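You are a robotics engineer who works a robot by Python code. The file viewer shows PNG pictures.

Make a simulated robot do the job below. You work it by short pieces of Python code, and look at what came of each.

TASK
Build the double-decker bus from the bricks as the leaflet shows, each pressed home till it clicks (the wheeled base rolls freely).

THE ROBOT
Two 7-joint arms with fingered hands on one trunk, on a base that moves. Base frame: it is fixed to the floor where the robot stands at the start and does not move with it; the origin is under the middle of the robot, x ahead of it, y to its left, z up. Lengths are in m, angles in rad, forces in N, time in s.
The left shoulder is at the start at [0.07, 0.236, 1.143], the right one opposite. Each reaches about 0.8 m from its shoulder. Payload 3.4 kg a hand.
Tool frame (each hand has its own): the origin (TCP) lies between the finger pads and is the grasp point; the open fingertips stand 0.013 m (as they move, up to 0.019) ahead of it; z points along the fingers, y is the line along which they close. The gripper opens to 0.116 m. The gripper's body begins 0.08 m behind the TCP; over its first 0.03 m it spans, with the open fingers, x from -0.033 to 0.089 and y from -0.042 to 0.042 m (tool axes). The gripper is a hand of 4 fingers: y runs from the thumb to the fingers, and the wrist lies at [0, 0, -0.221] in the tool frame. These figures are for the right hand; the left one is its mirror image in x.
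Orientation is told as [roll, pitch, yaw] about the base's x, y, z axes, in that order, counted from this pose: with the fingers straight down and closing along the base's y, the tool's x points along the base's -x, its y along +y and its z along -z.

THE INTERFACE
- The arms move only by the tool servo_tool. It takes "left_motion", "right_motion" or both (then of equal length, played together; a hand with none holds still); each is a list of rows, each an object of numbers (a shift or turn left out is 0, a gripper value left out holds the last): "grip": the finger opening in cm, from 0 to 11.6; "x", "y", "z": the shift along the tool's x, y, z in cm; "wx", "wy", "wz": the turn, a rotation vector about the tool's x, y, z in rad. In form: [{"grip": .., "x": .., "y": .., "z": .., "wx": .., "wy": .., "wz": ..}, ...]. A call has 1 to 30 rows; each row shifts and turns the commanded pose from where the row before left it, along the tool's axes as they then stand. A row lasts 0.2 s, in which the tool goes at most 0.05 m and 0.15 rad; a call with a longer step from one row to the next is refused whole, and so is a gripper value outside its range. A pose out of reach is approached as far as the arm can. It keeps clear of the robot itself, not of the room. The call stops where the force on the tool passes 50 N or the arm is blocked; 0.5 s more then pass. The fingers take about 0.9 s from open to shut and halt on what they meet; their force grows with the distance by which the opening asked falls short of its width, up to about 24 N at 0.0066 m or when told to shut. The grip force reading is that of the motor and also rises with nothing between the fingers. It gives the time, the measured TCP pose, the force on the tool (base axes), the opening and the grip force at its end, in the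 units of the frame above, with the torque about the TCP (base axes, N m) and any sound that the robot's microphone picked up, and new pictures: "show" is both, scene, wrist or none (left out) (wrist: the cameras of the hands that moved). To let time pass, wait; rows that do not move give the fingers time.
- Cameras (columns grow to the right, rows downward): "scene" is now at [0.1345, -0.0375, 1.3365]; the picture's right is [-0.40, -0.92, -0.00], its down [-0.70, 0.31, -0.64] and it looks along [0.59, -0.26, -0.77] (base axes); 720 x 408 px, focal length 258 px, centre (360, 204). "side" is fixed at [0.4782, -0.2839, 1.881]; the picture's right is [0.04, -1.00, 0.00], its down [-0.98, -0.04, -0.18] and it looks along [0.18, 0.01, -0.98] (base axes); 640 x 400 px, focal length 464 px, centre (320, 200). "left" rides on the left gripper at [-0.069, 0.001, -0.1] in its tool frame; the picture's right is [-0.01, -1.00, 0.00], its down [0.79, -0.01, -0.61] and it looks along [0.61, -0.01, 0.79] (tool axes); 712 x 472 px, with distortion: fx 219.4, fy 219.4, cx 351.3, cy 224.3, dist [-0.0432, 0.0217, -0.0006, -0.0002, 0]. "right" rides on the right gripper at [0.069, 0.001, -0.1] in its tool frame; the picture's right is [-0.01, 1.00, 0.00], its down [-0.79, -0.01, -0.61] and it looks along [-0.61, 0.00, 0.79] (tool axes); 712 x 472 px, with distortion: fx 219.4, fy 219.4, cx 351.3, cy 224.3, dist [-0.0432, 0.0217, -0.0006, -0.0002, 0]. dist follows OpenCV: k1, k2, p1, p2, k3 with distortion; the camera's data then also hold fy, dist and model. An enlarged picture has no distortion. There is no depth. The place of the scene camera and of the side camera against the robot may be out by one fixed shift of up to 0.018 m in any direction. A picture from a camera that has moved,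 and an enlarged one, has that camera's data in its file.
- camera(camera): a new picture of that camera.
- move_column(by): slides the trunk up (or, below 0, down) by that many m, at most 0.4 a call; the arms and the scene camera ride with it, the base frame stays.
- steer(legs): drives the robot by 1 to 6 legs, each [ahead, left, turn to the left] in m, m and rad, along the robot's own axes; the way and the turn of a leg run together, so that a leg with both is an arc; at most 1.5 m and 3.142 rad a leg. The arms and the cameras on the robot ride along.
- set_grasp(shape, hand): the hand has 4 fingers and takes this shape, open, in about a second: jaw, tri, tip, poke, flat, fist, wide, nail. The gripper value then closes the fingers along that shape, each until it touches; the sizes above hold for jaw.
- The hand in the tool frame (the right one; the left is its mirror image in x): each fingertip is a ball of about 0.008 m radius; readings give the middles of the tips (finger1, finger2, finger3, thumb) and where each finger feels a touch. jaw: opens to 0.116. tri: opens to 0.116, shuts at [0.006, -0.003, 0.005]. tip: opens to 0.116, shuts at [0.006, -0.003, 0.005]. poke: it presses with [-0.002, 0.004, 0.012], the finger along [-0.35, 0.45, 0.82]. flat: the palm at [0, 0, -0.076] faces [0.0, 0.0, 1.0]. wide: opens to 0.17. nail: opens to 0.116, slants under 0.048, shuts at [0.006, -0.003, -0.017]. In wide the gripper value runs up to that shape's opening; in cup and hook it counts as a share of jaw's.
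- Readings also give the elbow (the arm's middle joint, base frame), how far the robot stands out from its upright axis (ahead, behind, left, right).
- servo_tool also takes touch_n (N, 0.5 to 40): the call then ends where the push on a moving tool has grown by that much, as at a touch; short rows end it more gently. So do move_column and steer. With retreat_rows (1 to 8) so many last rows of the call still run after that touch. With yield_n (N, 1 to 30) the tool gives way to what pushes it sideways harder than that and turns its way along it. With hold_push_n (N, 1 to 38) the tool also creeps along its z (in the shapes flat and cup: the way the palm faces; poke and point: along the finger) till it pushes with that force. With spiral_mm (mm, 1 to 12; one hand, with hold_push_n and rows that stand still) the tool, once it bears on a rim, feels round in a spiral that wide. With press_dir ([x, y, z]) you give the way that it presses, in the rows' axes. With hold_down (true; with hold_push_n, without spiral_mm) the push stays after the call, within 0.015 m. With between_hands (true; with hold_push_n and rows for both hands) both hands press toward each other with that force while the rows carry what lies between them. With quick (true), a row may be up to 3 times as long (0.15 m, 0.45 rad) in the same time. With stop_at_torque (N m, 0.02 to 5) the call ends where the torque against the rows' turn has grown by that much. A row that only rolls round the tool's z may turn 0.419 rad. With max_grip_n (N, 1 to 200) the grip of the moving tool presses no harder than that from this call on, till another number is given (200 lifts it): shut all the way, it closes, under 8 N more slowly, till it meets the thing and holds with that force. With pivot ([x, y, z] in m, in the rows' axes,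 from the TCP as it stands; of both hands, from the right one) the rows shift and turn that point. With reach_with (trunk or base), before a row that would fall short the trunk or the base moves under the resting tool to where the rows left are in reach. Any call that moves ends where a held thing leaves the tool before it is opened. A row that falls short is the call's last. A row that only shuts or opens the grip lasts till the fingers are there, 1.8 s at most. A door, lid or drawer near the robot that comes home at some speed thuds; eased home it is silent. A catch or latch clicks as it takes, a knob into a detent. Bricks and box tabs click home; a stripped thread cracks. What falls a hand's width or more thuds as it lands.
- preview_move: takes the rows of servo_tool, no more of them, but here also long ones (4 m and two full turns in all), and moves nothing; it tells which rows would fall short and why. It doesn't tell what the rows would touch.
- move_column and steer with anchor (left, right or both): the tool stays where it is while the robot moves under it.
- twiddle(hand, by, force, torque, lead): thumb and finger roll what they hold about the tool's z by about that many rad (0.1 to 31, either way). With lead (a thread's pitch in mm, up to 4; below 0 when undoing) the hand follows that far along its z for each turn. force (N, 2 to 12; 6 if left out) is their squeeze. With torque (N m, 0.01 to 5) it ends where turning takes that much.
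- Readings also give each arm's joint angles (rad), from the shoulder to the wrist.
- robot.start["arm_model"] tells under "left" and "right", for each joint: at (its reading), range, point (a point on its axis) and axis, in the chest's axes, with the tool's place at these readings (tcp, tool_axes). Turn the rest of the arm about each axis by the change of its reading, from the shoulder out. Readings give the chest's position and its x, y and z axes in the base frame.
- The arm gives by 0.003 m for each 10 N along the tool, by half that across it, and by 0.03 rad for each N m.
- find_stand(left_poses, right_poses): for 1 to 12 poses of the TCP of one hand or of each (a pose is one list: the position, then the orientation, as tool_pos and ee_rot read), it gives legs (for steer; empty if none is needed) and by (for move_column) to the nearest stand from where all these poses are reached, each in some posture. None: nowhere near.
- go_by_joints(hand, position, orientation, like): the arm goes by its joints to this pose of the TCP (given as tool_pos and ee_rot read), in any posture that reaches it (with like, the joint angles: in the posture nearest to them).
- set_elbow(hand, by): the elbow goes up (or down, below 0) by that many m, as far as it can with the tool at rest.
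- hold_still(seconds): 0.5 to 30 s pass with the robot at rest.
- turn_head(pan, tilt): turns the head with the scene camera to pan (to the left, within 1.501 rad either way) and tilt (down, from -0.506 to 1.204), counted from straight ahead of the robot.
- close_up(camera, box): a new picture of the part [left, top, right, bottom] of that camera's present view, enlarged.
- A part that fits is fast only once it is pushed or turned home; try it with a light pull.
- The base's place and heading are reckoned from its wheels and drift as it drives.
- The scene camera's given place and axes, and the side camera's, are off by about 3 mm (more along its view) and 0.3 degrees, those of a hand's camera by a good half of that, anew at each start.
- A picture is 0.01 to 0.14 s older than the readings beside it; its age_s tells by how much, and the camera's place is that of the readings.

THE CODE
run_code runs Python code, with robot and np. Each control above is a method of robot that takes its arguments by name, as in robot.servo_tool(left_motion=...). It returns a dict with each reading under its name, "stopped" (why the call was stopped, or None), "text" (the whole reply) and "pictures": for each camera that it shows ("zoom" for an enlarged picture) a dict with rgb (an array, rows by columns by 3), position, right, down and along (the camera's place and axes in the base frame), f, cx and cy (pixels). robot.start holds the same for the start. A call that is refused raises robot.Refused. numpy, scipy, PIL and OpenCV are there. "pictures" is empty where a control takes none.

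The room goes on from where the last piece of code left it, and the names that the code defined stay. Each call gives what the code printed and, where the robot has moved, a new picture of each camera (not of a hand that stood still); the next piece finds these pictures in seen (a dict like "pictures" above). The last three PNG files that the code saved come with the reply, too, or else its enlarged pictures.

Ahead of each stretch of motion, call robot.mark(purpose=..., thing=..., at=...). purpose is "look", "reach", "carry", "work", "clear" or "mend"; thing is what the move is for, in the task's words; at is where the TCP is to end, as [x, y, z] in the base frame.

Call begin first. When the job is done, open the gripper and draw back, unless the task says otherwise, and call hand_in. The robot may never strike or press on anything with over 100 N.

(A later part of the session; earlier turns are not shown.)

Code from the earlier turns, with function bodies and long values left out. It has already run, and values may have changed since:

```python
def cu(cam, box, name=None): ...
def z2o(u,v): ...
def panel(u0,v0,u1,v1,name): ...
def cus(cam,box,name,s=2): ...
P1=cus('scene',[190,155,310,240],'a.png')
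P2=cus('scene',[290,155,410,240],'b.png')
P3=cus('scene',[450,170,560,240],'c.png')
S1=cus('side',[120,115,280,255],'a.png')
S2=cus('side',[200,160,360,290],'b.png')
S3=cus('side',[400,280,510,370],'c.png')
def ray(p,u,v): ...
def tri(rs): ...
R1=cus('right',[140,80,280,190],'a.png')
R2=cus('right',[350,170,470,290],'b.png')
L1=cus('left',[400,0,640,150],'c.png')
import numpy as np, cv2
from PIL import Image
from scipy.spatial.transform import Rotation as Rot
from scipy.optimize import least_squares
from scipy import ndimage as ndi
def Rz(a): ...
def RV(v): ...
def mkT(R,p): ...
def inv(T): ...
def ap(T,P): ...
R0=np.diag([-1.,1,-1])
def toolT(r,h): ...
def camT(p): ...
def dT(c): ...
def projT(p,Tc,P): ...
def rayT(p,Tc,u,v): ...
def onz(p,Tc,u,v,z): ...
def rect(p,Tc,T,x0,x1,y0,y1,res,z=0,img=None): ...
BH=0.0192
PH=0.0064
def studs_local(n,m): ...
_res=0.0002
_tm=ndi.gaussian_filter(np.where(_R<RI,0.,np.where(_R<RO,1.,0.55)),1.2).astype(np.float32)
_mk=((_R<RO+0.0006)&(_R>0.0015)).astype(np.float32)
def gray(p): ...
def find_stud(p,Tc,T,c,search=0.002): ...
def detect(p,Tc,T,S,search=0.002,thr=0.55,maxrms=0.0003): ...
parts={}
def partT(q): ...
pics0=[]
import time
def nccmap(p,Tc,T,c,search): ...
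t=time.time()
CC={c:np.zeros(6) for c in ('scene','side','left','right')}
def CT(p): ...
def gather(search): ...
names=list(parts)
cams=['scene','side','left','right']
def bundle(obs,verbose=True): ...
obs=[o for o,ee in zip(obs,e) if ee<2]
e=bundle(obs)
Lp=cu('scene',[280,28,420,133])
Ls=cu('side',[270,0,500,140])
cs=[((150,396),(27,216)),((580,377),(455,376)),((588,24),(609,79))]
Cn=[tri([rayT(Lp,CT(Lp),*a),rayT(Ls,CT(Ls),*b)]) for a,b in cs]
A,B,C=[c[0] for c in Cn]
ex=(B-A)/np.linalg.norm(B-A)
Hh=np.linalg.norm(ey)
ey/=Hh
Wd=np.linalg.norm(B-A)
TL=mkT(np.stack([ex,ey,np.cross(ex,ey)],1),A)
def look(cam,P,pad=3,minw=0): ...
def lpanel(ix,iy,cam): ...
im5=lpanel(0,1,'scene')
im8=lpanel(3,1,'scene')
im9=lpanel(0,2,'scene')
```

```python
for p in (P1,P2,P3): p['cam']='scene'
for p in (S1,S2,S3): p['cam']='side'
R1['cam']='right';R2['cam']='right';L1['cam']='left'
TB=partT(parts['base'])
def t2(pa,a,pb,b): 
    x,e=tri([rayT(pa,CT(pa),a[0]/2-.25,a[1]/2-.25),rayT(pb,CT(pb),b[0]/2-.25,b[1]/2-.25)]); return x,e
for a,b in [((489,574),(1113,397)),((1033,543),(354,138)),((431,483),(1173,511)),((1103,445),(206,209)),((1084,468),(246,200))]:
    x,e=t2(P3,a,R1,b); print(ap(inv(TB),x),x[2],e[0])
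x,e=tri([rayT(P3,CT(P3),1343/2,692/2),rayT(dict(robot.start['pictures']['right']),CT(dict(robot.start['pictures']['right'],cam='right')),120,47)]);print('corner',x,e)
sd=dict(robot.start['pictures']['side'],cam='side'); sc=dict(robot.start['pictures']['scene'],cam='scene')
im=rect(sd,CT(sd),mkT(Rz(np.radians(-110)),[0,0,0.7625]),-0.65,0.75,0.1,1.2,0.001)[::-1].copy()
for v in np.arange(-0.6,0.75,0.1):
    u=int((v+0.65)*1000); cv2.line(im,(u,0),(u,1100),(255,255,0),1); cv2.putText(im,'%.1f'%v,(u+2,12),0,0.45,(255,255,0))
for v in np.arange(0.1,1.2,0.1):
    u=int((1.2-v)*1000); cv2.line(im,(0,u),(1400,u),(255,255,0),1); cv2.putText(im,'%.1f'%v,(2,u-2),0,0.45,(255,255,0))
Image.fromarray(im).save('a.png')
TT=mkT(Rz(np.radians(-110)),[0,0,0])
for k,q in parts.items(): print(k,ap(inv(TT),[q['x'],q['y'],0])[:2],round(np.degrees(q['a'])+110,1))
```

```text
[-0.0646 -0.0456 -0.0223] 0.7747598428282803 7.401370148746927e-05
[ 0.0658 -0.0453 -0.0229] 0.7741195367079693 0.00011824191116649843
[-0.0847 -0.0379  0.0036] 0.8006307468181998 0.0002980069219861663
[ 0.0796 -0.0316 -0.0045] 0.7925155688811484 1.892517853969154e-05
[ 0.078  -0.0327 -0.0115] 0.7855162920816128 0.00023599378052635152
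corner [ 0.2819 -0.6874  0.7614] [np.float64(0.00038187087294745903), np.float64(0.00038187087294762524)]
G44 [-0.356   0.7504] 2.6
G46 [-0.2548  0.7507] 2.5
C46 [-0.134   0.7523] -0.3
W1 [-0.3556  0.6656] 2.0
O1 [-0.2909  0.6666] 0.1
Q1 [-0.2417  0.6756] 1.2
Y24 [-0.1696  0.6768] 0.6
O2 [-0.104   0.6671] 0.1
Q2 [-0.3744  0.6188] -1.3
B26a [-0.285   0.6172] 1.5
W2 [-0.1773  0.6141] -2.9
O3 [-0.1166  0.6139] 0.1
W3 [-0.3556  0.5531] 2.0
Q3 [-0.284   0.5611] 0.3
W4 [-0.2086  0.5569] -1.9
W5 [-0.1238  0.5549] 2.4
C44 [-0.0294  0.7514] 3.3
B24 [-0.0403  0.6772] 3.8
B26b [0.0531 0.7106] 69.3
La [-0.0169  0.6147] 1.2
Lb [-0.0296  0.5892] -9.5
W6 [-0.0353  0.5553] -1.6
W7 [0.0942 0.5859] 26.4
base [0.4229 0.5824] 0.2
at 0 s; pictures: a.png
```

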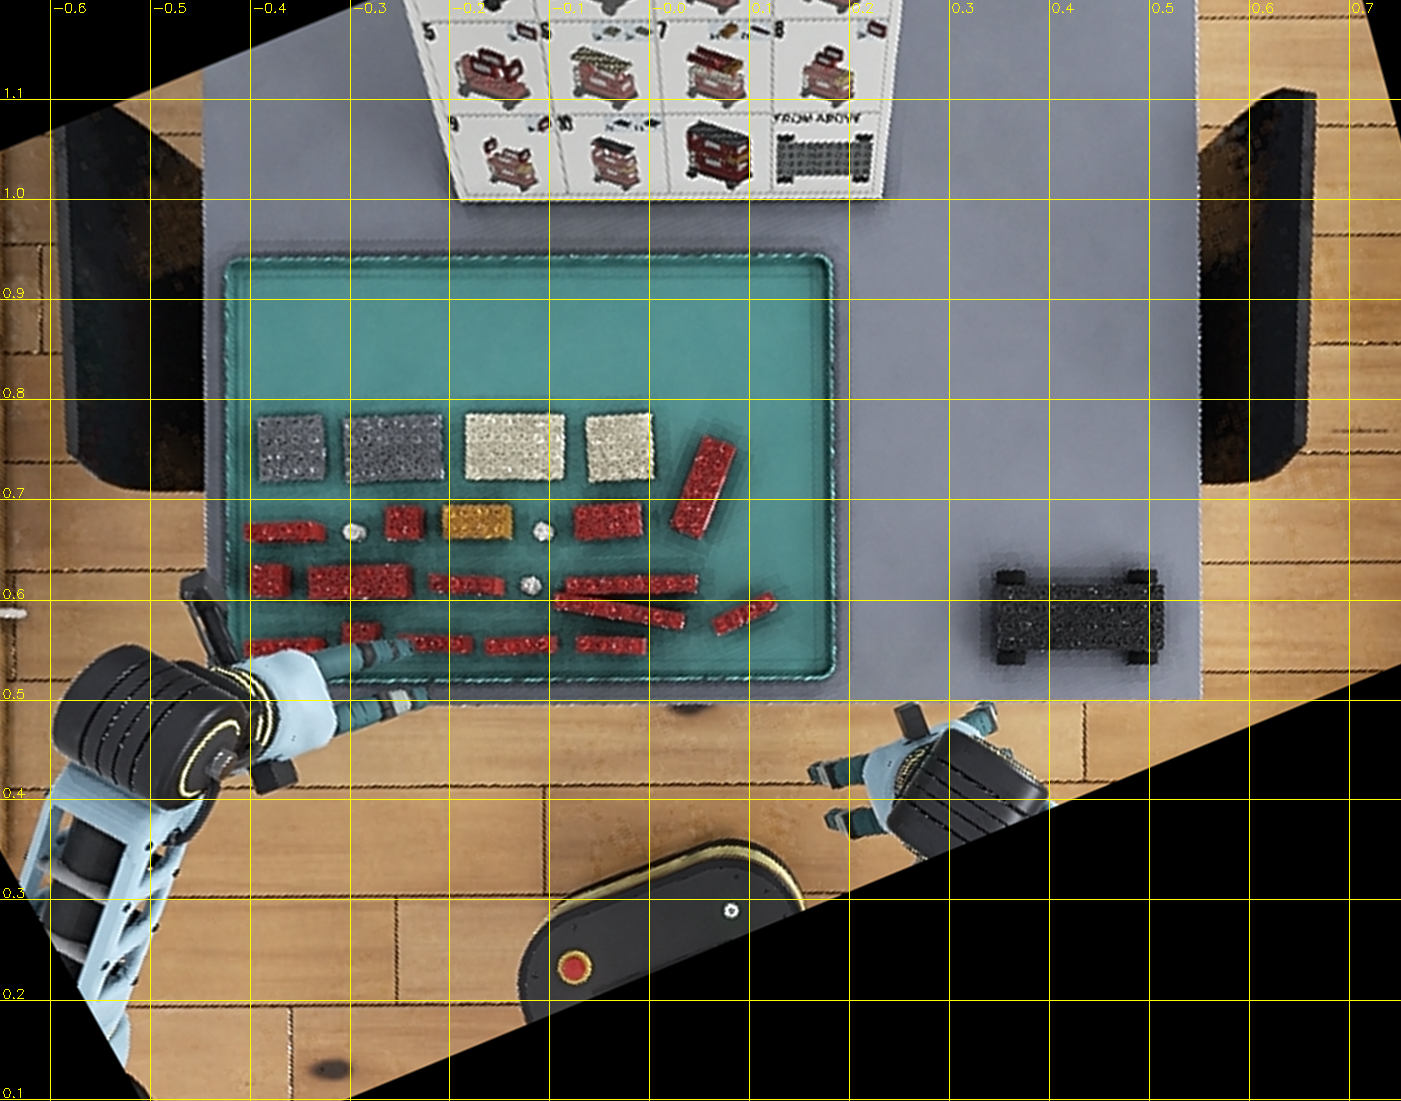

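```python
AM=robot.start['arm_model']
def fk(h,q):
    m=AM[h]; T=np.eye(4); pts=[]
    for i in range(7):
        p=np.array(m['point'][i]);a=np.array(m['axis'][i]);a=a/np.linalg.norm(a)
        pts.append(ap(T,p))
        R=RV(a*(q[i]-m['at'][i])); T=T@mkT(R,p-R@p)
    return T@mkT(np.array(m['tool_axes']).T,m['tcp']),np.array(pts)
def ik(h,Tt,q0):
    rg=np.array(AM[h]['range']); mid=rg.mean(1); hw=(rg[:,1]-rg[:,0])/2
    def f(q):
        T,pts=fk(h,q)
        return np.r_[(T[:3,3]-Tt[:3,3])*100,Rot.from_matrix(T[:3,:3].T@Tt[:3,:3]).as_rotvec()*20,0.03*((q-mid)/hw)**3]
    s=least_squares(f,np.clip(q0,rg[:,0]+1e-3,rg[:,1]-1e-3),bounds=(rg[:,0],rg[:,1]))
    return s.x,np.linalg.norm(s.fun[:3])/100,np.min(np.minimum(s.x-rg[:,0],rg[:,1]-s.x))
def down(p,yaw): return mkT(Rz(yaw)@R0,p)
def W(u,v,z): return ap(TT,[u,v,z])
q0=np.array(robot.start['left_joint angles'])
for (u,v,hd) in [(0.15,0.235,-30),(0.14,0.22,-38)]:
    ch=mkT(Rz(np.radians(hd)),W(u,v,1.1435)); print(u,v,hd,ch[:3,3])
    for nm,P in [('G44',W(-.356,.75,.773)),('W3',W(-.356,.553,.80)),('W6hi',W(-.035,.555,.90)),('W6',W(-.035,.555,.80)),('busF',W(.357,.605,.81)),('busFhi',W(.357,.605,.96)),('busR',W(.213,.605,.81))]:
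        for yaw in (-110,-20,70):
            q,e,mg=ik('left',inv(ch)@down(P,np.radians(yaw)),q0); print(nm,yaw,q.round(2),round(e,4),round(mg,2),fk('left',q)[1][3].round(2))
```

```text
0.15 0.235 -30 [ 0.1695 -0.2213  1.1435]
G44 -110 [ 1.29  1.38 -1.72  1.27 -1.57  1.13 -3.  ] 0.009 0.0 [ 0.14  0.5  -0.03]
G44 -20 [ 0.95  1.33 -1.28  1.13 -1.57  1.23 -1.62] 0.0 0.78 [ 0.15  0.5  -0.05]
G44 70 [ 0.95  1.33 -1.28  1.13 -1.57  1.23 -0.05] 0.0 0.78 [ 0.15  0.5  -0.05]
W3 -110 [ 0.94  2.04 -1.58  1.98 -1.57  0.93 -3.  ] 0.0035 0.0 [-0.01  0.49  0.06]
W3 -20 [ 0.5   2.07 -1.32  1.94 -1.33  0.74 -1.56] 0.0 0.5 [0.02 0.49 0.1 ]
W3 70 [ 0.47  2.07 -1.3   1.94 -1.31  0.73  0.  ] 0.0 0.49 [0.03 0.49 0.1 ]
W6hi -110 [ 1.74  1.37 -1.85  2.51 -1.6   1.5  -1.83] 0.0078 0.0 [0.15 0.5  0.01]
W6hi -20 [ 1.74  1.37 -1.85  2.51 -1.6   1.5  -0.26] 0.0078 0.0 [0.15 0.5  0.01]
W6hi 70 [ 1.74  1.37 -1.85  2.51 -1.6   1.5   1.31] 0.0078 0.0 [0.15 0.5  0.01]
W6 -110 [ 0.93  1.34 -1.44  2.46 -2.05  1.38 -1.81] 0.0 0.05 [ 0.14  0.5  -0.05]
W6 -20 [ 0.9   1.34 -1.41  2.46 -2.05  1.38 -0.24] 0.0 0.05 [ 0.14  0.5  -0.05]
W6 70 [ 0.89  1.34 -1.41  2.46 -2.05  1.38  1.33] 0.0 0.05 [ 0.14  0.5  -0.05]
busF -110 [ 1.36 -0.22 -1.72  1.15 -1.71  1.4  -1.57] 0.0 0.18 [ 0.32  0.15 -0.06]
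busF -20 [ 1.36 -0.22 -1.71  1.15 -1.72  1.4   0.  ] 0.0 0.18 [ 0.32  0.15 -0.06]
busF 70 [ 1.36 -0.22 -1.71  1.15 -1.72  1.4   1.57] 0.0 0.18 [ 0.32  0.15 -0.06]
busFhi -110 [ 1.8  -0.2  -1.7   1.23 -1.3   1.49 -1.56] 0.0 0.2 [0.32 0.15 0.06]
busFhi -20 [ 1.8  -0.2  -1.7   1.23 -1.3   1.49  0.01] 0.0 0.2 [0.32 0.15 0.06]
busFhi 70 [ 1.8  -0.2  -1.7   1.23 -1.29  1.48  1.58] 0.0 0.2 [0.32 0.15 0.06]
busR -110 [ 1.47  0.31 -1.82  1.8  -1.73  1.32 -1.44] 0.0 0.69 [ 0.33  0.29 -0.03]
busR -20 [ 1.47  0.31 -1.82  1.8  -1.73  1.32  0.13] 0.0 0.68 [ 0.33  0.29 -0.03]
busR 70 [ 1.46  0.31 -1.81  1.8  -1.73  1.33  1.7 ] 0.0 0.68 [ 0.33  0.29 -0.04]
0.14 0.22 -38 [ 0.1588 -0.2068  1.1435]
G44 -110 [-0.17  1.54 -0.28  1.32 -1.57  1.11 -3.  ] 0.0088 0.0 [ 0.09  0.51 -0.02]
G44 -20 [ 0.53  1.51 -0.97  1.19 -1.45  1.15 -1.62] 0.0 0.86 [ 0.1   0.51 -0.03]
G44 70 [ 0.53  1.51 -0.97  1.19 -1.45  1.15 -0.05] 0.0 0.86 [ 0.1   0.51 -0.03]
W3 -110 [ 1.    2.2  -1.73  2.   -1.57  0.88 -3.  ] 0.0049 0.0 [-0.05  0.48  0.07]
W3 -20 [ 0.47  2.19 -1.48  1.95 -1.17  0.61 -1.67] 0.0 0.38 [0.01 0.48 0.12]
W3 70 [ 0.39  2.19 -1.44  1.95 -1.11  0.57 -0.13] 0.0 0.37 [0.02 0.48 0.13]
W6hi -110 [ 1.61  1.54 -1.72  2.51 -1.58  1.54 -1.85] 0.0149 0.0 [ 0.1   0.51 -0.  ]
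W6hi -20 [ 1.61  1.54 -1.72  2.51 -1.58  1.54 -0.28] 0.0149 0.0 [ 0.1   0.51 -0.  ]
W6hi 70 [ 1.61  1.54 -1.72  2.51 -1.58  1.54  1.29] 0.0149 0.0 [ 0.1   0.51 -0.  ]
W6 -110 [ 0.67  1.51 -1.22  2.51 -2.05  1.3  -1.77] 0.0001 0.0 [ 0.1   0.51 -0.03]
W6 -20 [ 0.66  1.51 -1.21  2.51 -2.06  1.3  -0.2 ] 0.0001 0.0 [ 0.1   0.51 -0.03]
W6 70 [ 0.61  1.51 -1.16  2.51 -2.06  1.3   1.37] 0.0001 0.0 [ 0.1   0.51 -0.03]
busF -110 [ 1.41 -0.06 -1.74  1.25 -1.68  1.37 -1.5 ] 0.0 0.34 [ 0.33  0.19 -0.05]
busF -20 [ 1.4  -0.06 -1.74  1.25 -1.68  1.37  0.07] 0.0 0.34 [ 0.33  0.19 -0.05]
busF 70 [ 1.4  -0.06 -1.74  1.24 -1.68  1.37  1.64] 0.0 0.34 [ 0.33  0.19 -0.05]
busFhi -110 [ 1.81 -0.04 -1.73  1.32 -1.29  1.47 -1.5 ] 0.0 0.36 [0.33 0.2  0.06]
busFhi -20 [ 1.81 -0.04 -1.74  1.32 -1.29  1.47  0.07] 0.0 0.36 [0.33 0.2  0.06]
busFhi 70 [ 1.82 -0.04 -1.74  1.32 -1.28  1.46  1.64] 0.0 0.36 [0.33 0.2  0.06]
busR -110 [ 1.46  0.47 -1.81  1.87 -1.75  1.33 -1.39] 0.0 0.64 [ 0.32  0.34 -0.03]
busR -20 [ 1.46  0.47 -1.81  1.87 -1.75  1.33  0.18] 0.0 0.64 [ 0.32  0.34 -0.04]
busR 70 [ 1.45  0.47 -1.8   1.87 -1.76  1.34  1.75] 0.0 0.64 [ 0.32  0.34 -0.04]
at 0 s; pictures: none, as the robot has not moved
```

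```python
def leg(r,x,y,hd):
    x0,y0,h0=r['robot x, y, heading']; th=hd-h0
    d=Rz(-h0)[:2,:2]@np.array([x-x0,y-y0])
    V=np.array([[np.sin(th),-(1-np.cos(th))],[1-np.cos(th),np.sin(th)]])/th if abs(th)>1e-6 else np.eye(2)
    a=np.linalg.solve(V,d); return [float(a[0]),float(a[1]),float(th)]
c=W(0.157,0.19,0); lg=leg(robot.start,c[0],c[1],np.radians(-32)); print(lg)
robot.mark(purpose='reach',thing='wheeled base',at=[0.4026,-0.5966,0.79])
r=robot.steer(legs=[lg]); print(r['text'])
r=robot.turn_head(pan=0.33,tilt=1.0); print(r['text'])
```

```text
[0.1836084563860429, -0.17262325117556432, -0.5575053606381855]
time: 2.7
left_tool_pos: [0.6046, -0.4933, 1.0864]
left_ee_rot: [0.001, 0.001, -0.552]
left_ft_force: [0.7, -0.3, 0.0]
left_moment: [-0.01, 0.07, 0.01]
left_gripper_width: 0.116
left_grasp_force: 0.0
left_shape: jaw
left_fingertips: [[-0.0192, 0.0664, 0.0047], [0.0192, 0.066, 0.0052], [0.0188, -0.066, 0.0049], [-0.0197, -0.0663, 0.0048]]
left_joint angles: [1.808, 0.021, -1.361, 0.833, -1.536, 1.887, -0.73]
left_elbow: [0.5254, -0.2129, 1.213]
right_tool_pos: [0.2418, -0.7216, 1.0536]
right_ee_rot: [0.002, 0.003, -0.551]
right_ft_force: [0.1, 0.1, 0.2]
right_moment: [0.01, -0.03, -0.01]
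right_gripper_width: 0.1159
right_grasp_force: 0.0
right_shape: jaw
right_fingertips: [[0.0193, 0.0659, 0.0053], [-0.0195, 0.0661, 0.0045], [-0.0191, -0.0659, 0.0044], [0.019, -0.0663, 0.0057]]
right_joint angles: [1.1, 1.454, -0.627, 2.075, -1.377, 2.009, 2.21]
right_elbow: [-0.0317, -0.7118, 1.1416]
trunk travel left (down, up): [-0.65, 0.29]
robot x, y, heading: [0.1256, -0.2158, -0.558]
stands out: [0.647, 0.263, 0.293, 0.574]
chest position: [0.1289, -0.2217, 1.1443]
chest axes: [[0.8514, -0.5246, -0.0024], [0.5246, 0.8514, 0.001], [0.0016, -0.0021, 1.0]]
head pan, tilt: [-0.412, 0.874]
time: 4.2
left_tool_pos: [0.6047, -0.4946, 1.0855]
left_ee_rot: [0.001, 0.001, -0.552]
left_ft_force: [-1.0, -0.7, 0.2]
left_moment: [0.01, 0.02, 0.02]
left_gripper_width: 0.116
left_grasp_force: 0.0
left_shape: jaw
left_fingertips: [[-0.0192, 0.0664, 0.0047], [0.0192, 0.066, 0.0052], [0.0188, -0.066, 0.0049], [-0.0197, -0.0663, 0.0048]]
left_joint angles: [1.808, 0.019, -1.361, 0.831, -1.536, 1.887, -0.73]
left_elbow: [0.5233, -0.2123, 1.2131]
right_tool_pos: [0.2423, -0.7222, 1.0524]
right_ee_rot: [0.002, 0.003, -0.551]
right_ft_force: [0.6, -0.1, 0.4]
right_moment: [-0.03, 0.0, 0.02]
right_gripper_width: 0.1159
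right_grasp_force: 0.1
right_shape: jaw
right_fingertips: [[0.0193, 0.0659, 0.0053], [-0.0195, 0.0661, 0.0045], [-0.0191, -0.0659, 0.0044], [0.019, -0.0663, 0.0057]]
right_joint angles: [1.1, 1.456, -0.627, 2.075, -1.377, 2.009, 2.208]
right_elbow: [-0.0317, -0.7118, 1.1416]
trunk travel left (down, up): [-0.65, 0.29]
robot x, y, heading: [0.1256, -0.2159, -0.558]
stands out: [0.647, 0.263, 0.292, 0.575]
chest position: [0.1284, -0.2217, 1.1431]
chest axes: [[0.8514, -0.5246, -0.0027], [0.5246, 0.8514, 0.0015], [0.0015, -0.0027, 1.0]]
head pan, tilt: [0.33, 1.0]
at 4 s; pictures: scene, right, left, side
```

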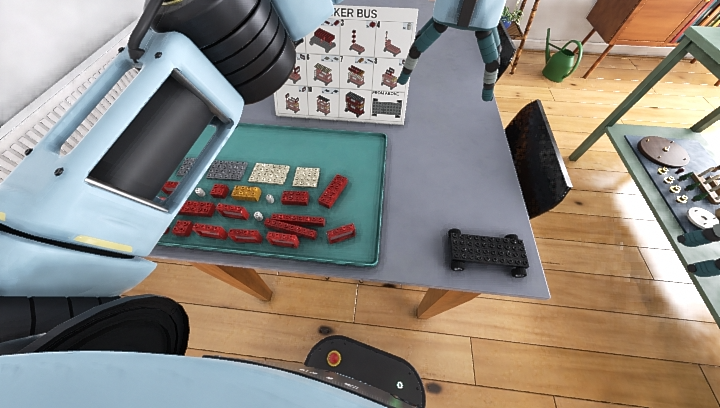

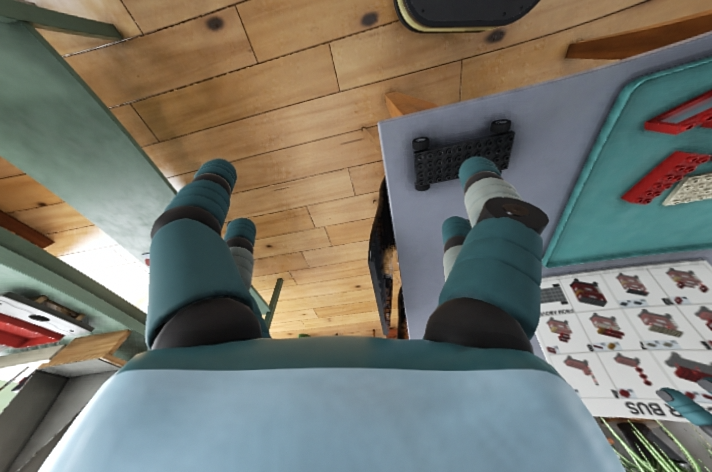

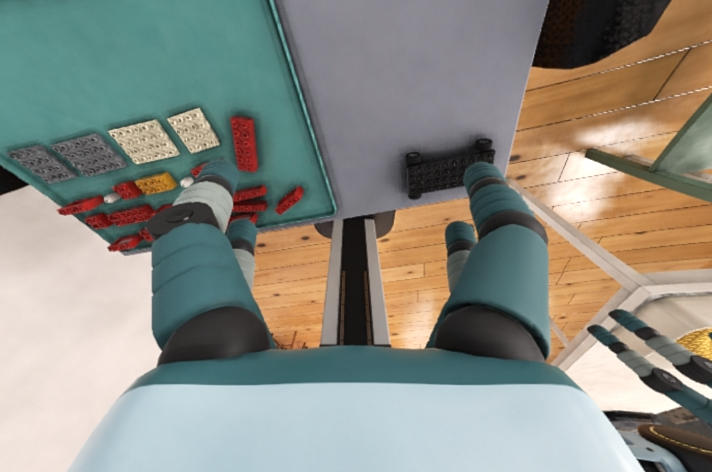

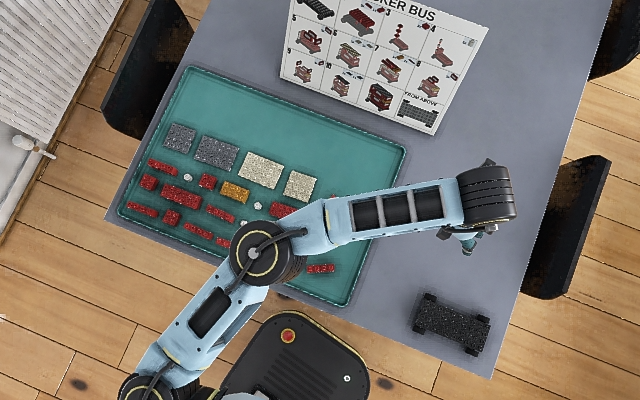

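```python
lib3=r'''
G=np.eye(4)   # reported frame -> map frame (for cameras that ride on the robot)
def CT(p):
    if 'T' in p: return p['T']
    T=camT(p)@dT(CC[p['cam']])
    return T if p['cam']=='side' else G@T
def full(cam):
    p=robot.camera(camera=cam)['pictures'][cam]; p['cam']=cam; return p
def zoom(cam,box):
    p=robot.close_up(camera=cam,box=[float(b) for b in box])['pictures']['zoom']; p['cam']=cam; return p
def look(cam,P,pad=4,p0=None,tiles=True,zmin=3.5):
    """close-ups that cover points P (map frame)"""
    p0=p0 or full(cam); Tc=CT(p0); P=np.asarray(P)
    P=P[ap(inv(Tc),P)[:,2]>0.02]
    uv=projT(p0,Tc,P); h,w=p0['rgb'].shape[:2]
    lo=np.maximum(uv.min(0)-pad,0); hi=np.minimum(uv.max(0)+pad,[w,h])
    if (hi-lo).min()<2: return []
    nx=int(np.ceil((hi[0]-lo[0])/(w/zmin))) if tiles else 1; ny=int(np.ceil((hi[1]-lo[1])/(h/zmin))) if tiles else 1
    out=[]
    for i in range(nx):
        for j in range(ny):
            s=(hi-lo)/[nx,ny]; ov=np.array([10*(nx>1),10*(ny>1)])
            a=np.maximum(lo+s*[i,j]-ov,0); b=np.minimum(lo+s*[i+1,j+1]+ov,[w,h])
            if not ((uv>=a)&(uv<=b)).all(1).any() and nx*ny>1: continue
            c=(a+b)/2; hs=np.maximum((b-a)/2,[w/12,h/12]); c=np.clip(c,hs,np.array([w,h])-hs)
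            out.append(zoom(cam,np.r_[c-hs,c+hs]))
    return out
def coarse(ps,P,search):
    acc=0
    for p in ps:
        for c in P:
            s=nccmap(p,CT(p),np.eye(4),c,search)
            if s is not None: acc=acc+ndi.maximum_filter(np.maximum(s,0)**3,5)
    acc=ndi.gaussian_filter(acc,2); n=acc.shape[0]//2
    k=np.unravel_index(np.argmax(acc),acc.shape); return np.array([k[1]-n,k[0]-n,0])*_res
def pnp(ps,P,search=0.008,prior=(0.01,0.01)):
    """returns D with true cam = D@CT(p)"""
    D=mkT(np.eye(3),-coarse(ps,P[::max(1,len(P)//40)],search)) if search>0.003 else np.eye(4)
    c=P.mean(0)
    for srch in (0.003,0.001):
        ob=[]
        for p in ps:
            d=detect(p,D@CT(p),np.eye(4),P,srch)
            if d: ob.append((p,P[[o[0] for o in d]],np.array([o[1] for o in d])))
        def mk(x): return mkT(np.eye(3),c)@dT(x)@mkT(np.eye(3),-c)
        def f(x): return np.r_[np.concatenate([(projT(p,mk(x)@CT(p),Q)-uv).ravel() for p,Q,uv in ob])/0.3,x[:3]/prior[0],x[3:]/prior[1]]
        s=least_squares(f,np.zeros(6),loss='soft_l1',x_scale=0.001); D=mk(s.x)
    return D,s.x,sum(len(o[1]) for o in ob),np.median(np.abs(s.fun[:-6]))*0.3
def allstuds(keys): return np.concatenate([ap(partT(parts[k]),studs_local(parts[k]['n'],parts[k]['m'])) for k in keys])
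'''
open('lib3.py','w').write(lib3); exec(lib3)
for p in pics0: p['T']=camT(p)@dT(CC[p['cam']])
Pall=allstuds(names)
reg=[]
for cam in ('scene','left','right'):
    ps=look(cam,Pall if cam!='right' else allstuds(['base','W7','B26b']))
    D,x,n,e=pnp(ps,Pall,0.014); print(cam,len(ps),x,n,e)
    reg.append((cam,camT(ps[0]),D@CT(ps[0])))
```

```text
scene 2 [-0.0029 -0.0019  0.0009  0.0001  0.0001 -0.0093] 208 0.0499776550468809
left 6 [-0.0006 -0.0003 -0.0015 -0.     -0.0002 -0.008 ] 249 0.06453162323410311
right 2 [-0.0001  0.0002 -0.0008  0.0006 -0.0007 -0.0088] 61 0.04786246296623631
at 4 s; pictures: 067_zoom.png, 069_zoom.png, 070_zoom.png
```

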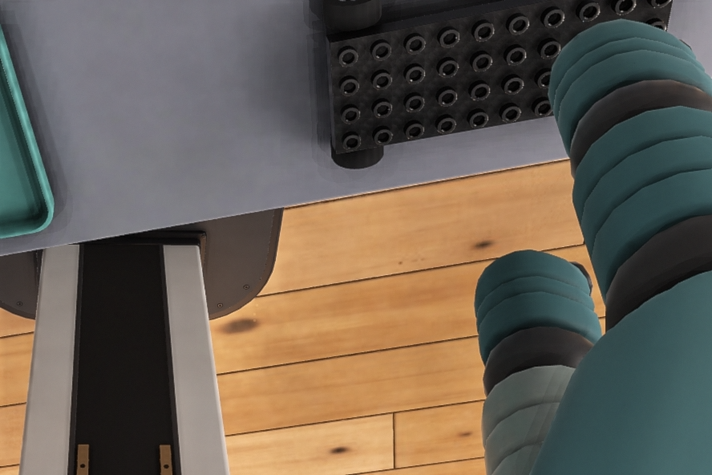

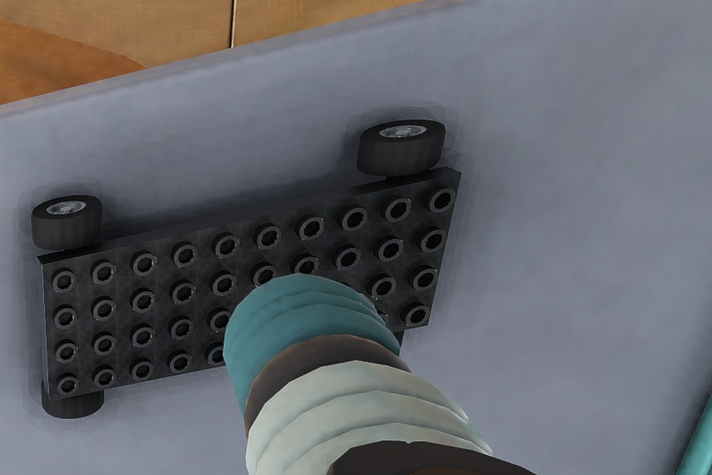

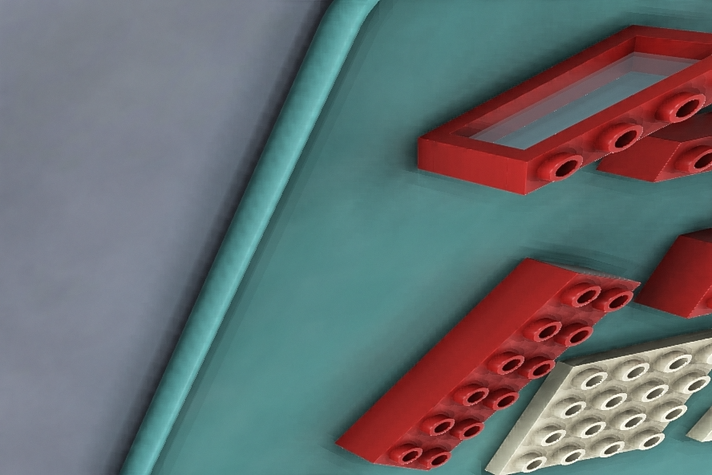

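```python
lib4=r'''
from scipy.interpolate import CubicSpline
from scipy.spatial.transform import Slerp
TT=mkT(Rz(np.radians(-110)),[0,0,0])
def W(u,v,z): return ap(TT,[u,v,z])
def UV(P): return ap(inv(TT),P)
def down(p,yaw): return mkT(Rz(yaw)@R0,np.array(p,float))
def yawof(T): 
    R=T[:3,:3]@R0; return np.arctan2(R[1,0],R[0,0])
ST={'r':None}
def TP(h): return G@toolT(ST['r'],h)
def path(T0,T1,via=(),step=0.04,n=None,rot=(0.0,1.0),ease=True,rstep=0.13,rad=0.04):
    """poses from T0 to T1; polyline through via points with rounded corners"""
    P=[T0[:3,3]]+[np.array(v,float) for v in via]+[T1[:3,3]]
    Q=[P[0]]
    for i in range(1,len(P)-1):
        a,b,c=P[i-1],P[i],P[i+1]
        la,lc=np.linalg.norm(a-b),np.linalg.norm(c-b)
        ra=min(rad,la*(0.5 if i>1 else 0.7)); rc=min(rad*2,lc*(0.5 if i<len(P)-2 else 0.7))
        if i==len(P)-2 and i>1: ra=min(rad*2,la*0.5); rc=min(rad,lc*0.7)
        A=b+(a-b)/max(la,1e-9)*ra; C=b+(c-b)/max(lc,1e-9)*rc
        for t in np.linspace(0,1,15): Q.append((1-t)**2*A+2*t*(1-t)*b+t*t*C)
    Q.append(P[-1]); Q=np.array(Q); s=np.r_[0,np.cumsum(np.linalg.norm(np.diff(Q,axis=0),axis=1))]; L=s[-1]
    rv=Rot.from_matrix(T1[:3,:3]@T0[:3,:3].T).as_rotvec()
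    def gen(n):
        w=np.ones(n)
        if ease and n>=4: w[0]=0.5; w[-1]=0.3; w[-2]=0.65
        elif ease and n>=2: w[-1]=0.5
        t=np.cumsum(w)/w.sum()
        f=np.clip((t-rot[0])/(rot[1]-rot[0]),0,1)
        return [mkT(RV(rv*fi)@T0[:3,:3],[np.interp(ti*L,s,Q[:,k]) for k in range(3)]) for ti,fi in zip(t,f)],np.max(np.diff(np.r_[0,t]))*L,np.max(np.diff(np.r_[0,f]))*np.linalg.norm(rv)
    k=n or 1
    while True:
        ps,a,b=gen(k)
        if a<=step and b<=rstep: return ps
        k+=1
def rows(T0,ps,grip=None):
    out=[]
    for i,T in enumerate(ps):
        D=inv(T0)@T; w=Rot.from_matrix(D[:3,:3]).as_rotvec(); d=D[:3,3]*100
        row=dict(x=float(d[0]),y=float(d[1]),z=float(d[2]),wx=float(w[0]),wy=float(w[1]),wz=float(w[2]))
        if grip and i in grip: row['grip']=float(grip[i])
        out.append(row); T0=T
    return out
def rep(r,h):
    T=TP(h); e=np.array(r[h+'_ee_rot'])
    extra=[l for l in r['text'].split('\n') if not l.startswith(('left_','right_','time','trunk','robot x','stands','chest','head')) or (l.startswith(h) and 'touch' in l)]
    print(h,'t=%.1f'%r['time'],'uvz',UV(T[:3,3]),'rp',e[:2],'yaw %.2f'%np.degrees(yawof(T)),'F',r[h+'_ft_force'],'M',r[h+'_moment'],'w',r[h+'_gripper_width'],'g',r[h+'_grasp_force'],'|',' ; '.join(extra))
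def servo(h,rw,quiet=False,**k):
    r=robot.servo_tool(**{h+'_motion':rw},**k); ST['r']=r
    if not quiet: rep(r,h)
    return r
def mark(purpose,thing,P): robot.mark(purpose=purpose,thing=thing,at=[round(float(v),4) for v in ap(inv(G),P)])
def tiny(): Image.fromarray(np.zeros((8,8,3),np.uint8)).save('t.png')
def sv(ps,name='a.png',s=1):
    ims=[p['rgb'] if isinstance(p,dict) else p for p in ps]
    h=max(i.shape[0] for i in ims); im=np.hstack([np.pad(i,((0,h-i.shape[0]),(0,0),(0,0))) for i in ims])
    if s!=1: im=cv2.resize(im,None,fx=s,fy=s,interpolation=cv2.INTER_CUBIC)
    Image.fromarray(im).save(name)
'''
open('lib4.py','w').write(lib4); exec(lib4)
ST['r']=r
c=Pall.mean(0)
G=mkT(np.eye(3),c+[-0.0005,-0.0002,-0.0005])@mkT(Rz(-0.0085),[0,0,0])@mkT(np.eye(3),-c)
cam,Tr,Tt=reg[0]; D=inv(G@Tr)@Tt; CC['scene']=np.r_[D[:3,3],Rot.from_matrix(D[:3,:3]).as_rotvec()]; print(CC['scene'])
b=parts['base']; q=parts['B26a']
TR0=TP('right'); TL0=TP('left')
TR1=down([b['x'],b['y'],0.835],b['a']+np.pi); TL1=down([q['x'],q['y'],0.835],q['a']+np.pi)
pl=path(TL0,TL1,via=[TL1[:3,3]+[0,0,0.06]],rot=(0,0.9))
pr=path(TR0,TR1,via=[TR1[:3,3]+[0,0,0.06]],n=len(pl),rot=(0,0.9)); print(len(pl),len(pr))
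rl=rows(TL0,pl,{6:4.0}); rr=rows(TR0,pr,{6:8.2})
print(robot.preview_move(left_motion=rl,right_motion=rr)['text'])
```

```text
[ 0.007  -0.0047  0.0031  0.0004  0.0017  0.0022]
18 18
every row is in reach
left fingertips at the last pose, as now bent (base frame): [[0.619, 0.098, 0.831], [0.607, 0.062, 0.831], [0.733, 0.021, 0.831], [0.744, 0.057, 0.831]]
right fingertips at the last pose, as now bent (base frame): [[0.338, -0.593, 0.832], [0.351, -0.557, 0.832], [0.475, -0.601, 0.832], [0.463, -0.637, 0.832]]
at 4 s; pictures: scene, side
```

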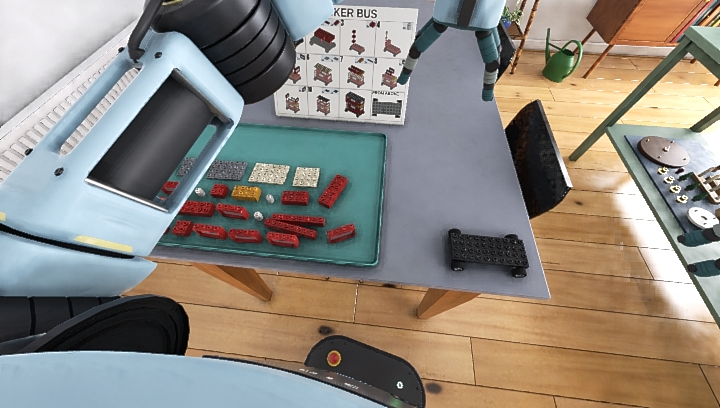

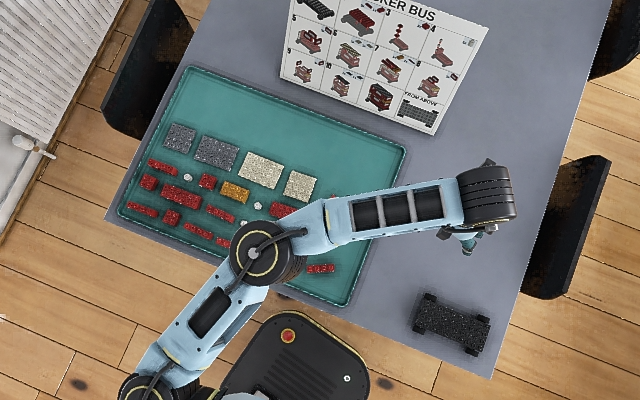

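```python
mark('reach','wheeled base',TR1[:3,3])
r=robot.servo_tool(left_motion=rl,right_motion=rr); ST['r']=r; print(r['text'])
CMD={'left':TL1,'right':TR1}
for h in CMD: 
    D=inv(CMD[h])@TP(h); print(h,D[:3,3],Rot.from_matrix(D[:3,:3]).as_rotvec())
for cam in ('left','right'):
    ps=look(cam,allstuds(['base']) if cam=='right' else allstuds(['B26a','Q1','Q3','Q2','W2','O1','Y24']))
    D,x,n,e=pnp(ps,Pall,0.005); print(cam,len(ps),x,n,e)
    reg.append((cam,camT(ps[0]),D@CT(ps[0])))
    print(inv(toolT(r,cam))@camT(ps[0]))
tiny()
```

```text
time: 9.0
left_tool_pos: [0.6762, 0.0607, 0.8357]
left_ee_rot: [0.0, 0.002, 1.256]
left_ft_force: [0.2, 1.1, 0.1]
left_moment: [0.01, 0.0, 0.01]
left_gripper_width: 0.0391
left_grasp_force: 0.1
left_shape: jaw
left_fingertips: [[-0.0191, 0.028, 0.0052], [0.0186, 0.0279, 0.0044], [0.0191, -0.0282, 0.0046], [-0.0192, -0.0278, 0.0052]]
left_joint angles: [1.508, 1.836, -1.78, 1.868, -1.635, 1.306, 0.274]
left_elbow: [0.4178, 0.1999, 1.1421]
right_tool_pos: [0.4072, -0.5978, 0.8367]
right_ee_rot: [-0.002, 0.005, 1.236]
right_ft_force: [-0.2, 0.1, 0.1]
right_moment: [0.01, 0.01, 0.01]
right_gripper_width: 0.0826
right_grasp_force: 0.0
right_shape: jaw
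right_fingertips: [[0.0189, 0.0481, 0.0048], [-0.0185, 0.0477, 0.0043], [-0.0185, -0.0486, 0.0055], [0.0192, -0.0484, 0.0057]]
right_joint angles: [1.044, 0.831, -1.223, 1.918, -1.922, 1.635, 0.798]
right_elbow: [0.1251, -0.708, 1.0462]
left joints allow a turn about the tool's z of: [3.142, -2.618]
right joints allow a turn about the tool's z of: [2.443, -3.84]
trunk travel left (down, up): [-0.65, 0.29]
robot x, y, heading: [0.1256, -0.2159, -0.558]
stands out: [0.51, 0.263, 0.621, 0.49]
chest position: [0.1298, -0.2191, 1.1431]
chest axes: [[0.8514, -0.5246, -0.0018], [0.5246, 0.8514, -0.0009], [0.002, -0.0002, 1.0]]
head pan, tilt: [0.33, 1.0]
left [-0.0034  0.0009 -0.0002] [-0.      0.002   0.0011]
right [-0.0008 -0.0003 -0.0012] [ 0.002   0.005  -0.0019]
left 3 [-0.0012 -0.0007 -0.0018  0.0007  0.0008  0.0003] 33 0.07938519187734983
[[-0.0085  0.7956  0.6058 -0.0687]
 [-1.     -0.0063 -0.0057  0.0017]
 [-0.0007 -0.6058  0.7956 -0.1026]
 [ 0.      0.      0.      1.    ]]
right 2 [-0.0019  0.0009 -0.0013 -0.0017 -0.0016 -0.0019] 39 0.05363404097141711
[[-0.0097 -0.7946 -0.607   0.0694]
 [ 1.     -0.0086 -0.0048 -0.    ]
 [-0.0014 -0.607   0.7947 -0.1015]
 [ 0.      0.      0.      1.    ]]
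at 9 s; pictures: scene, right, left, side, t.png
```

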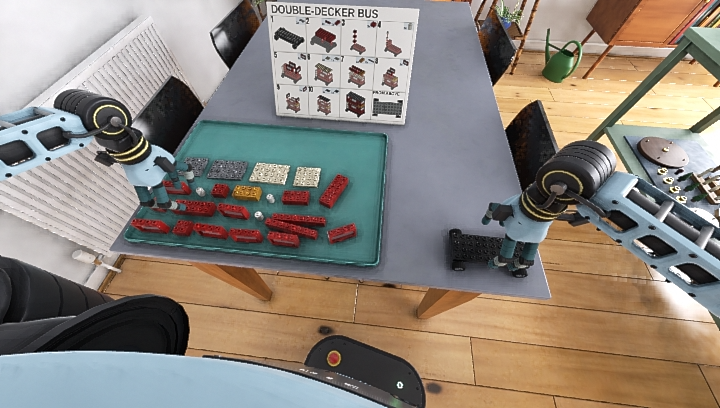

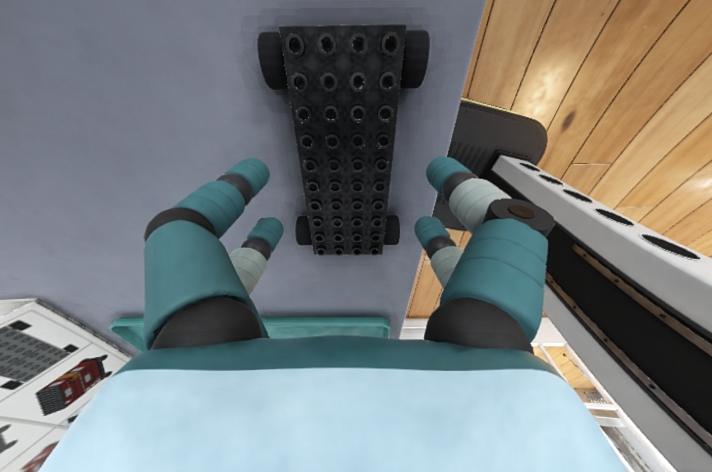

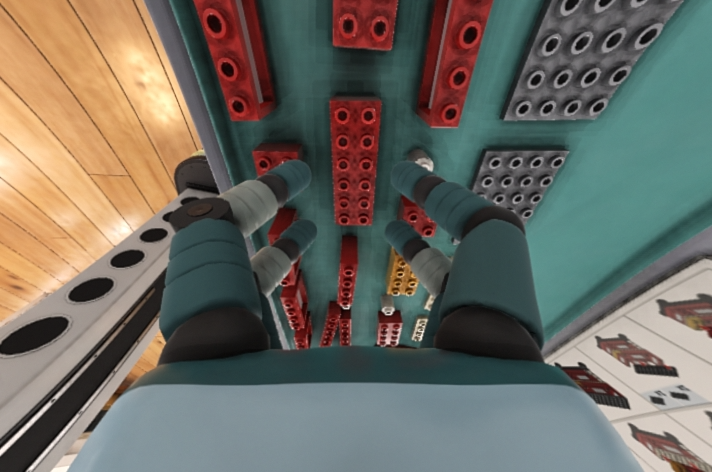

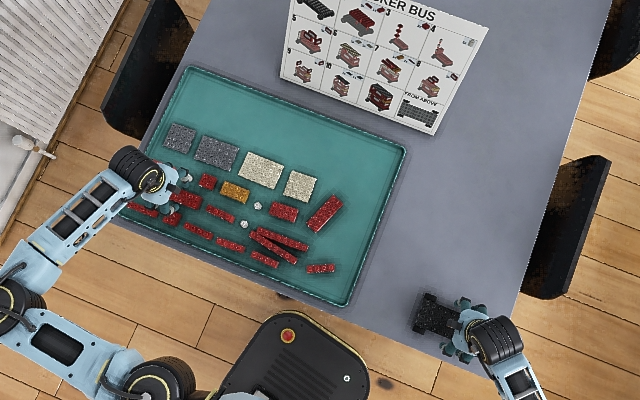

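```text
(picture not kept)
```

```python
TL=TP('left'); TR=TP('right')
box=np.array([[x,y,z] for x in (-.035,.035) for y in (-.06,.06) for z in (-.1,.02)])
A=look('scene',ap(TL,box),tiles=False)[0]; B=look('scene',ap(TR,box),tiles=False)[0]
Lf=zoom('left',[140,130,570,400])
# finger planes of the left hand, seen by its own camera
Tpl=TL@mkT(np.array([[0,0,1],[1,0,0],[0,1,0.]]),[-0.019,0,0])
im=rect(Lf,CT(Lf),Tpl,-0.08,0.08,-0.1,0.03,0.0002)
for v in np.arange(-0.08,0.081,0.01):
    u=int(round((v+0.08)/0.0002)); cv2.line(im,(u,0),(u,650),(255,255,0),1); cv2.putText(im,'%d'%round(v*1000),(u+2,12),0,0.4,(255,255,0))
for v in np.arange(-0.1,0.031,0.01):
    u=int(round((v+0.1)/0.0002)); cv2.line(im,(0,u),(800,u),(255,255,0),1); cv2.putText(im,'%d'%round(v*1000),(2,u-2),0,0.4,(255,255,0))
sv([A,B],'a.png'); sv([im],'b.png')
```

```text
at 9 s; pictures: a.png, b.png
```

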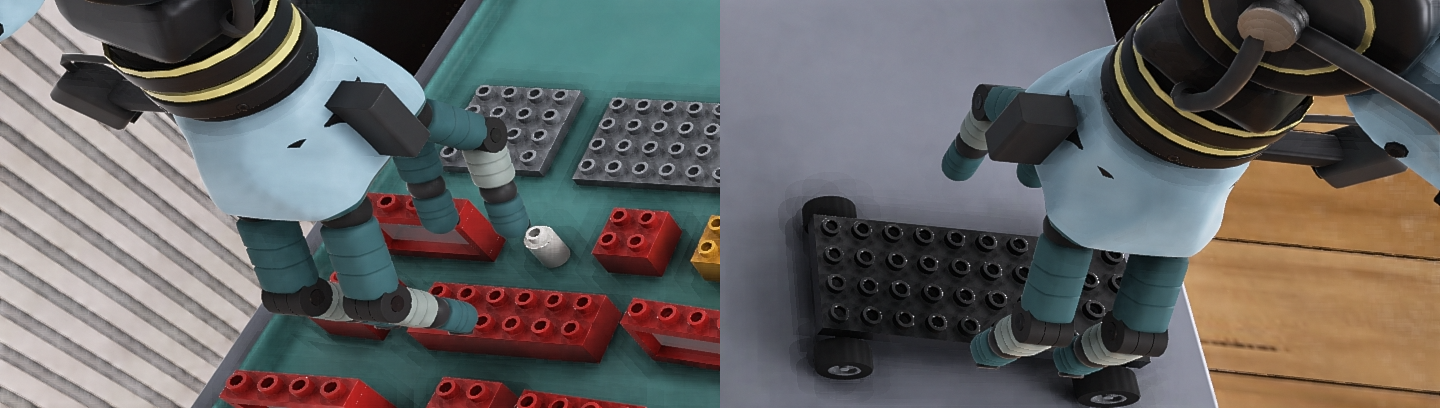

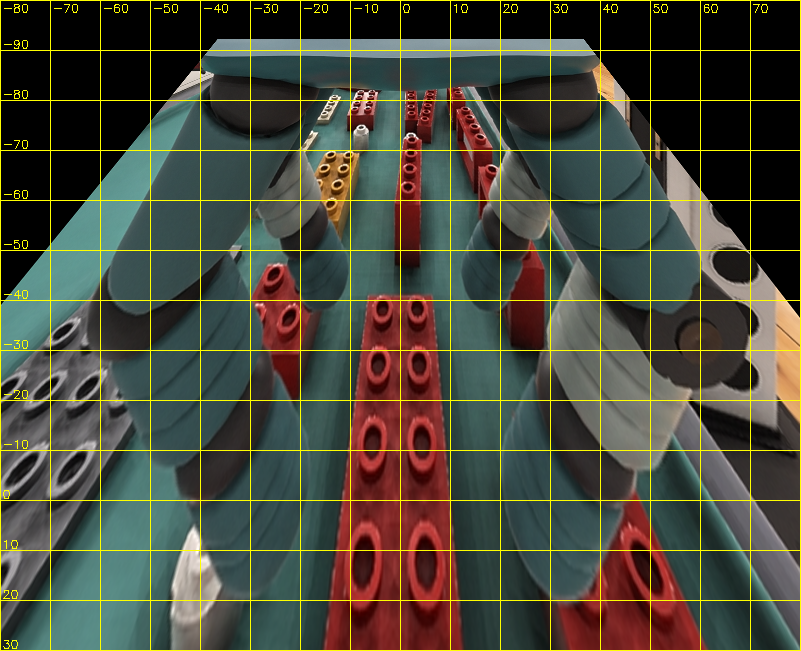

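```python
Xn={}
s0=robot.start
for h in ('left','right'):
    Ds=[inv(toolT(s0,h))@camT(s0['pictures'][h]), inv(toolT(ST['r'],h))@[x for x in reg if x[0]==h][-1][1]]
    print(h,[d[:3,3] for d in Ds],Rot.from_matrix(Ds[0][:3,:3].T@Ds[1][:3,:3]).as_rotvec())
    Xn[h]=mkT(Rot.from_matrix([d[:3,:3] for d in Ds]).mean().as_matrix(),np.mean([d[:3,3] for d in Ds],0))
def sil(Tc,c,r,n=72):
    d=c-Tc[:3,3]; L=np.linalg.norm(d); d/=L
    a=np.cross(d,[0,0,1.]); a/=np.linalg.norm(a); b=np.cross(d,a)
    an=np.linspace(0,2*np.pi,n,endpoint=False); N=np.cos(an)[:,None]*a+np.sin(an)[:,None]*b
    return c-d*r*r/L+N*r*np.sqrt(1-r*r/L/L),N
out=[];tipz={}
for h,w in (('left',0.04),('right',0.0805)):
    X=Xn[h]@dT(CC[h]); row=[]
    for sy in (-1,1):
        cs=[np.array([sx*0.019,sy*(w/2+0.008),0.005]) for sx in (-1,1)]
        p0=full(h); uv=projT(p0,X,np.array(cs)).mean(0)
        p=zoom(h,[uv[0]-60,uv[1]-52,uv[0]+60,uv[1]+48]); tipz[h,sy]=p
        im=p['rgb'].copy()
        for c in cs:
            for q_ in projT(p,X,sil(X,c,0.008)[0]): cv2.circle(im,(int(round(q_[0])),int(round(q_[1]))),1,(255,255,0),-1)
        row.append(im)
    out.append(np.hstack(row))
sv([np.vstack(out)])
```

```text
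left [array([-0.0682,  0.0002, -0.0995]), array([-0.0687,  0.0017, -0.1026])] [ 0.0026 -0.0002  0.0012]
right [array([ 0.0688,  0.0007, -0.1007]), array([ 0.0694, -0.    , -0.1015])] [0.0003 0.0021 0.0016]
at 9 s; pictures: a.png
```

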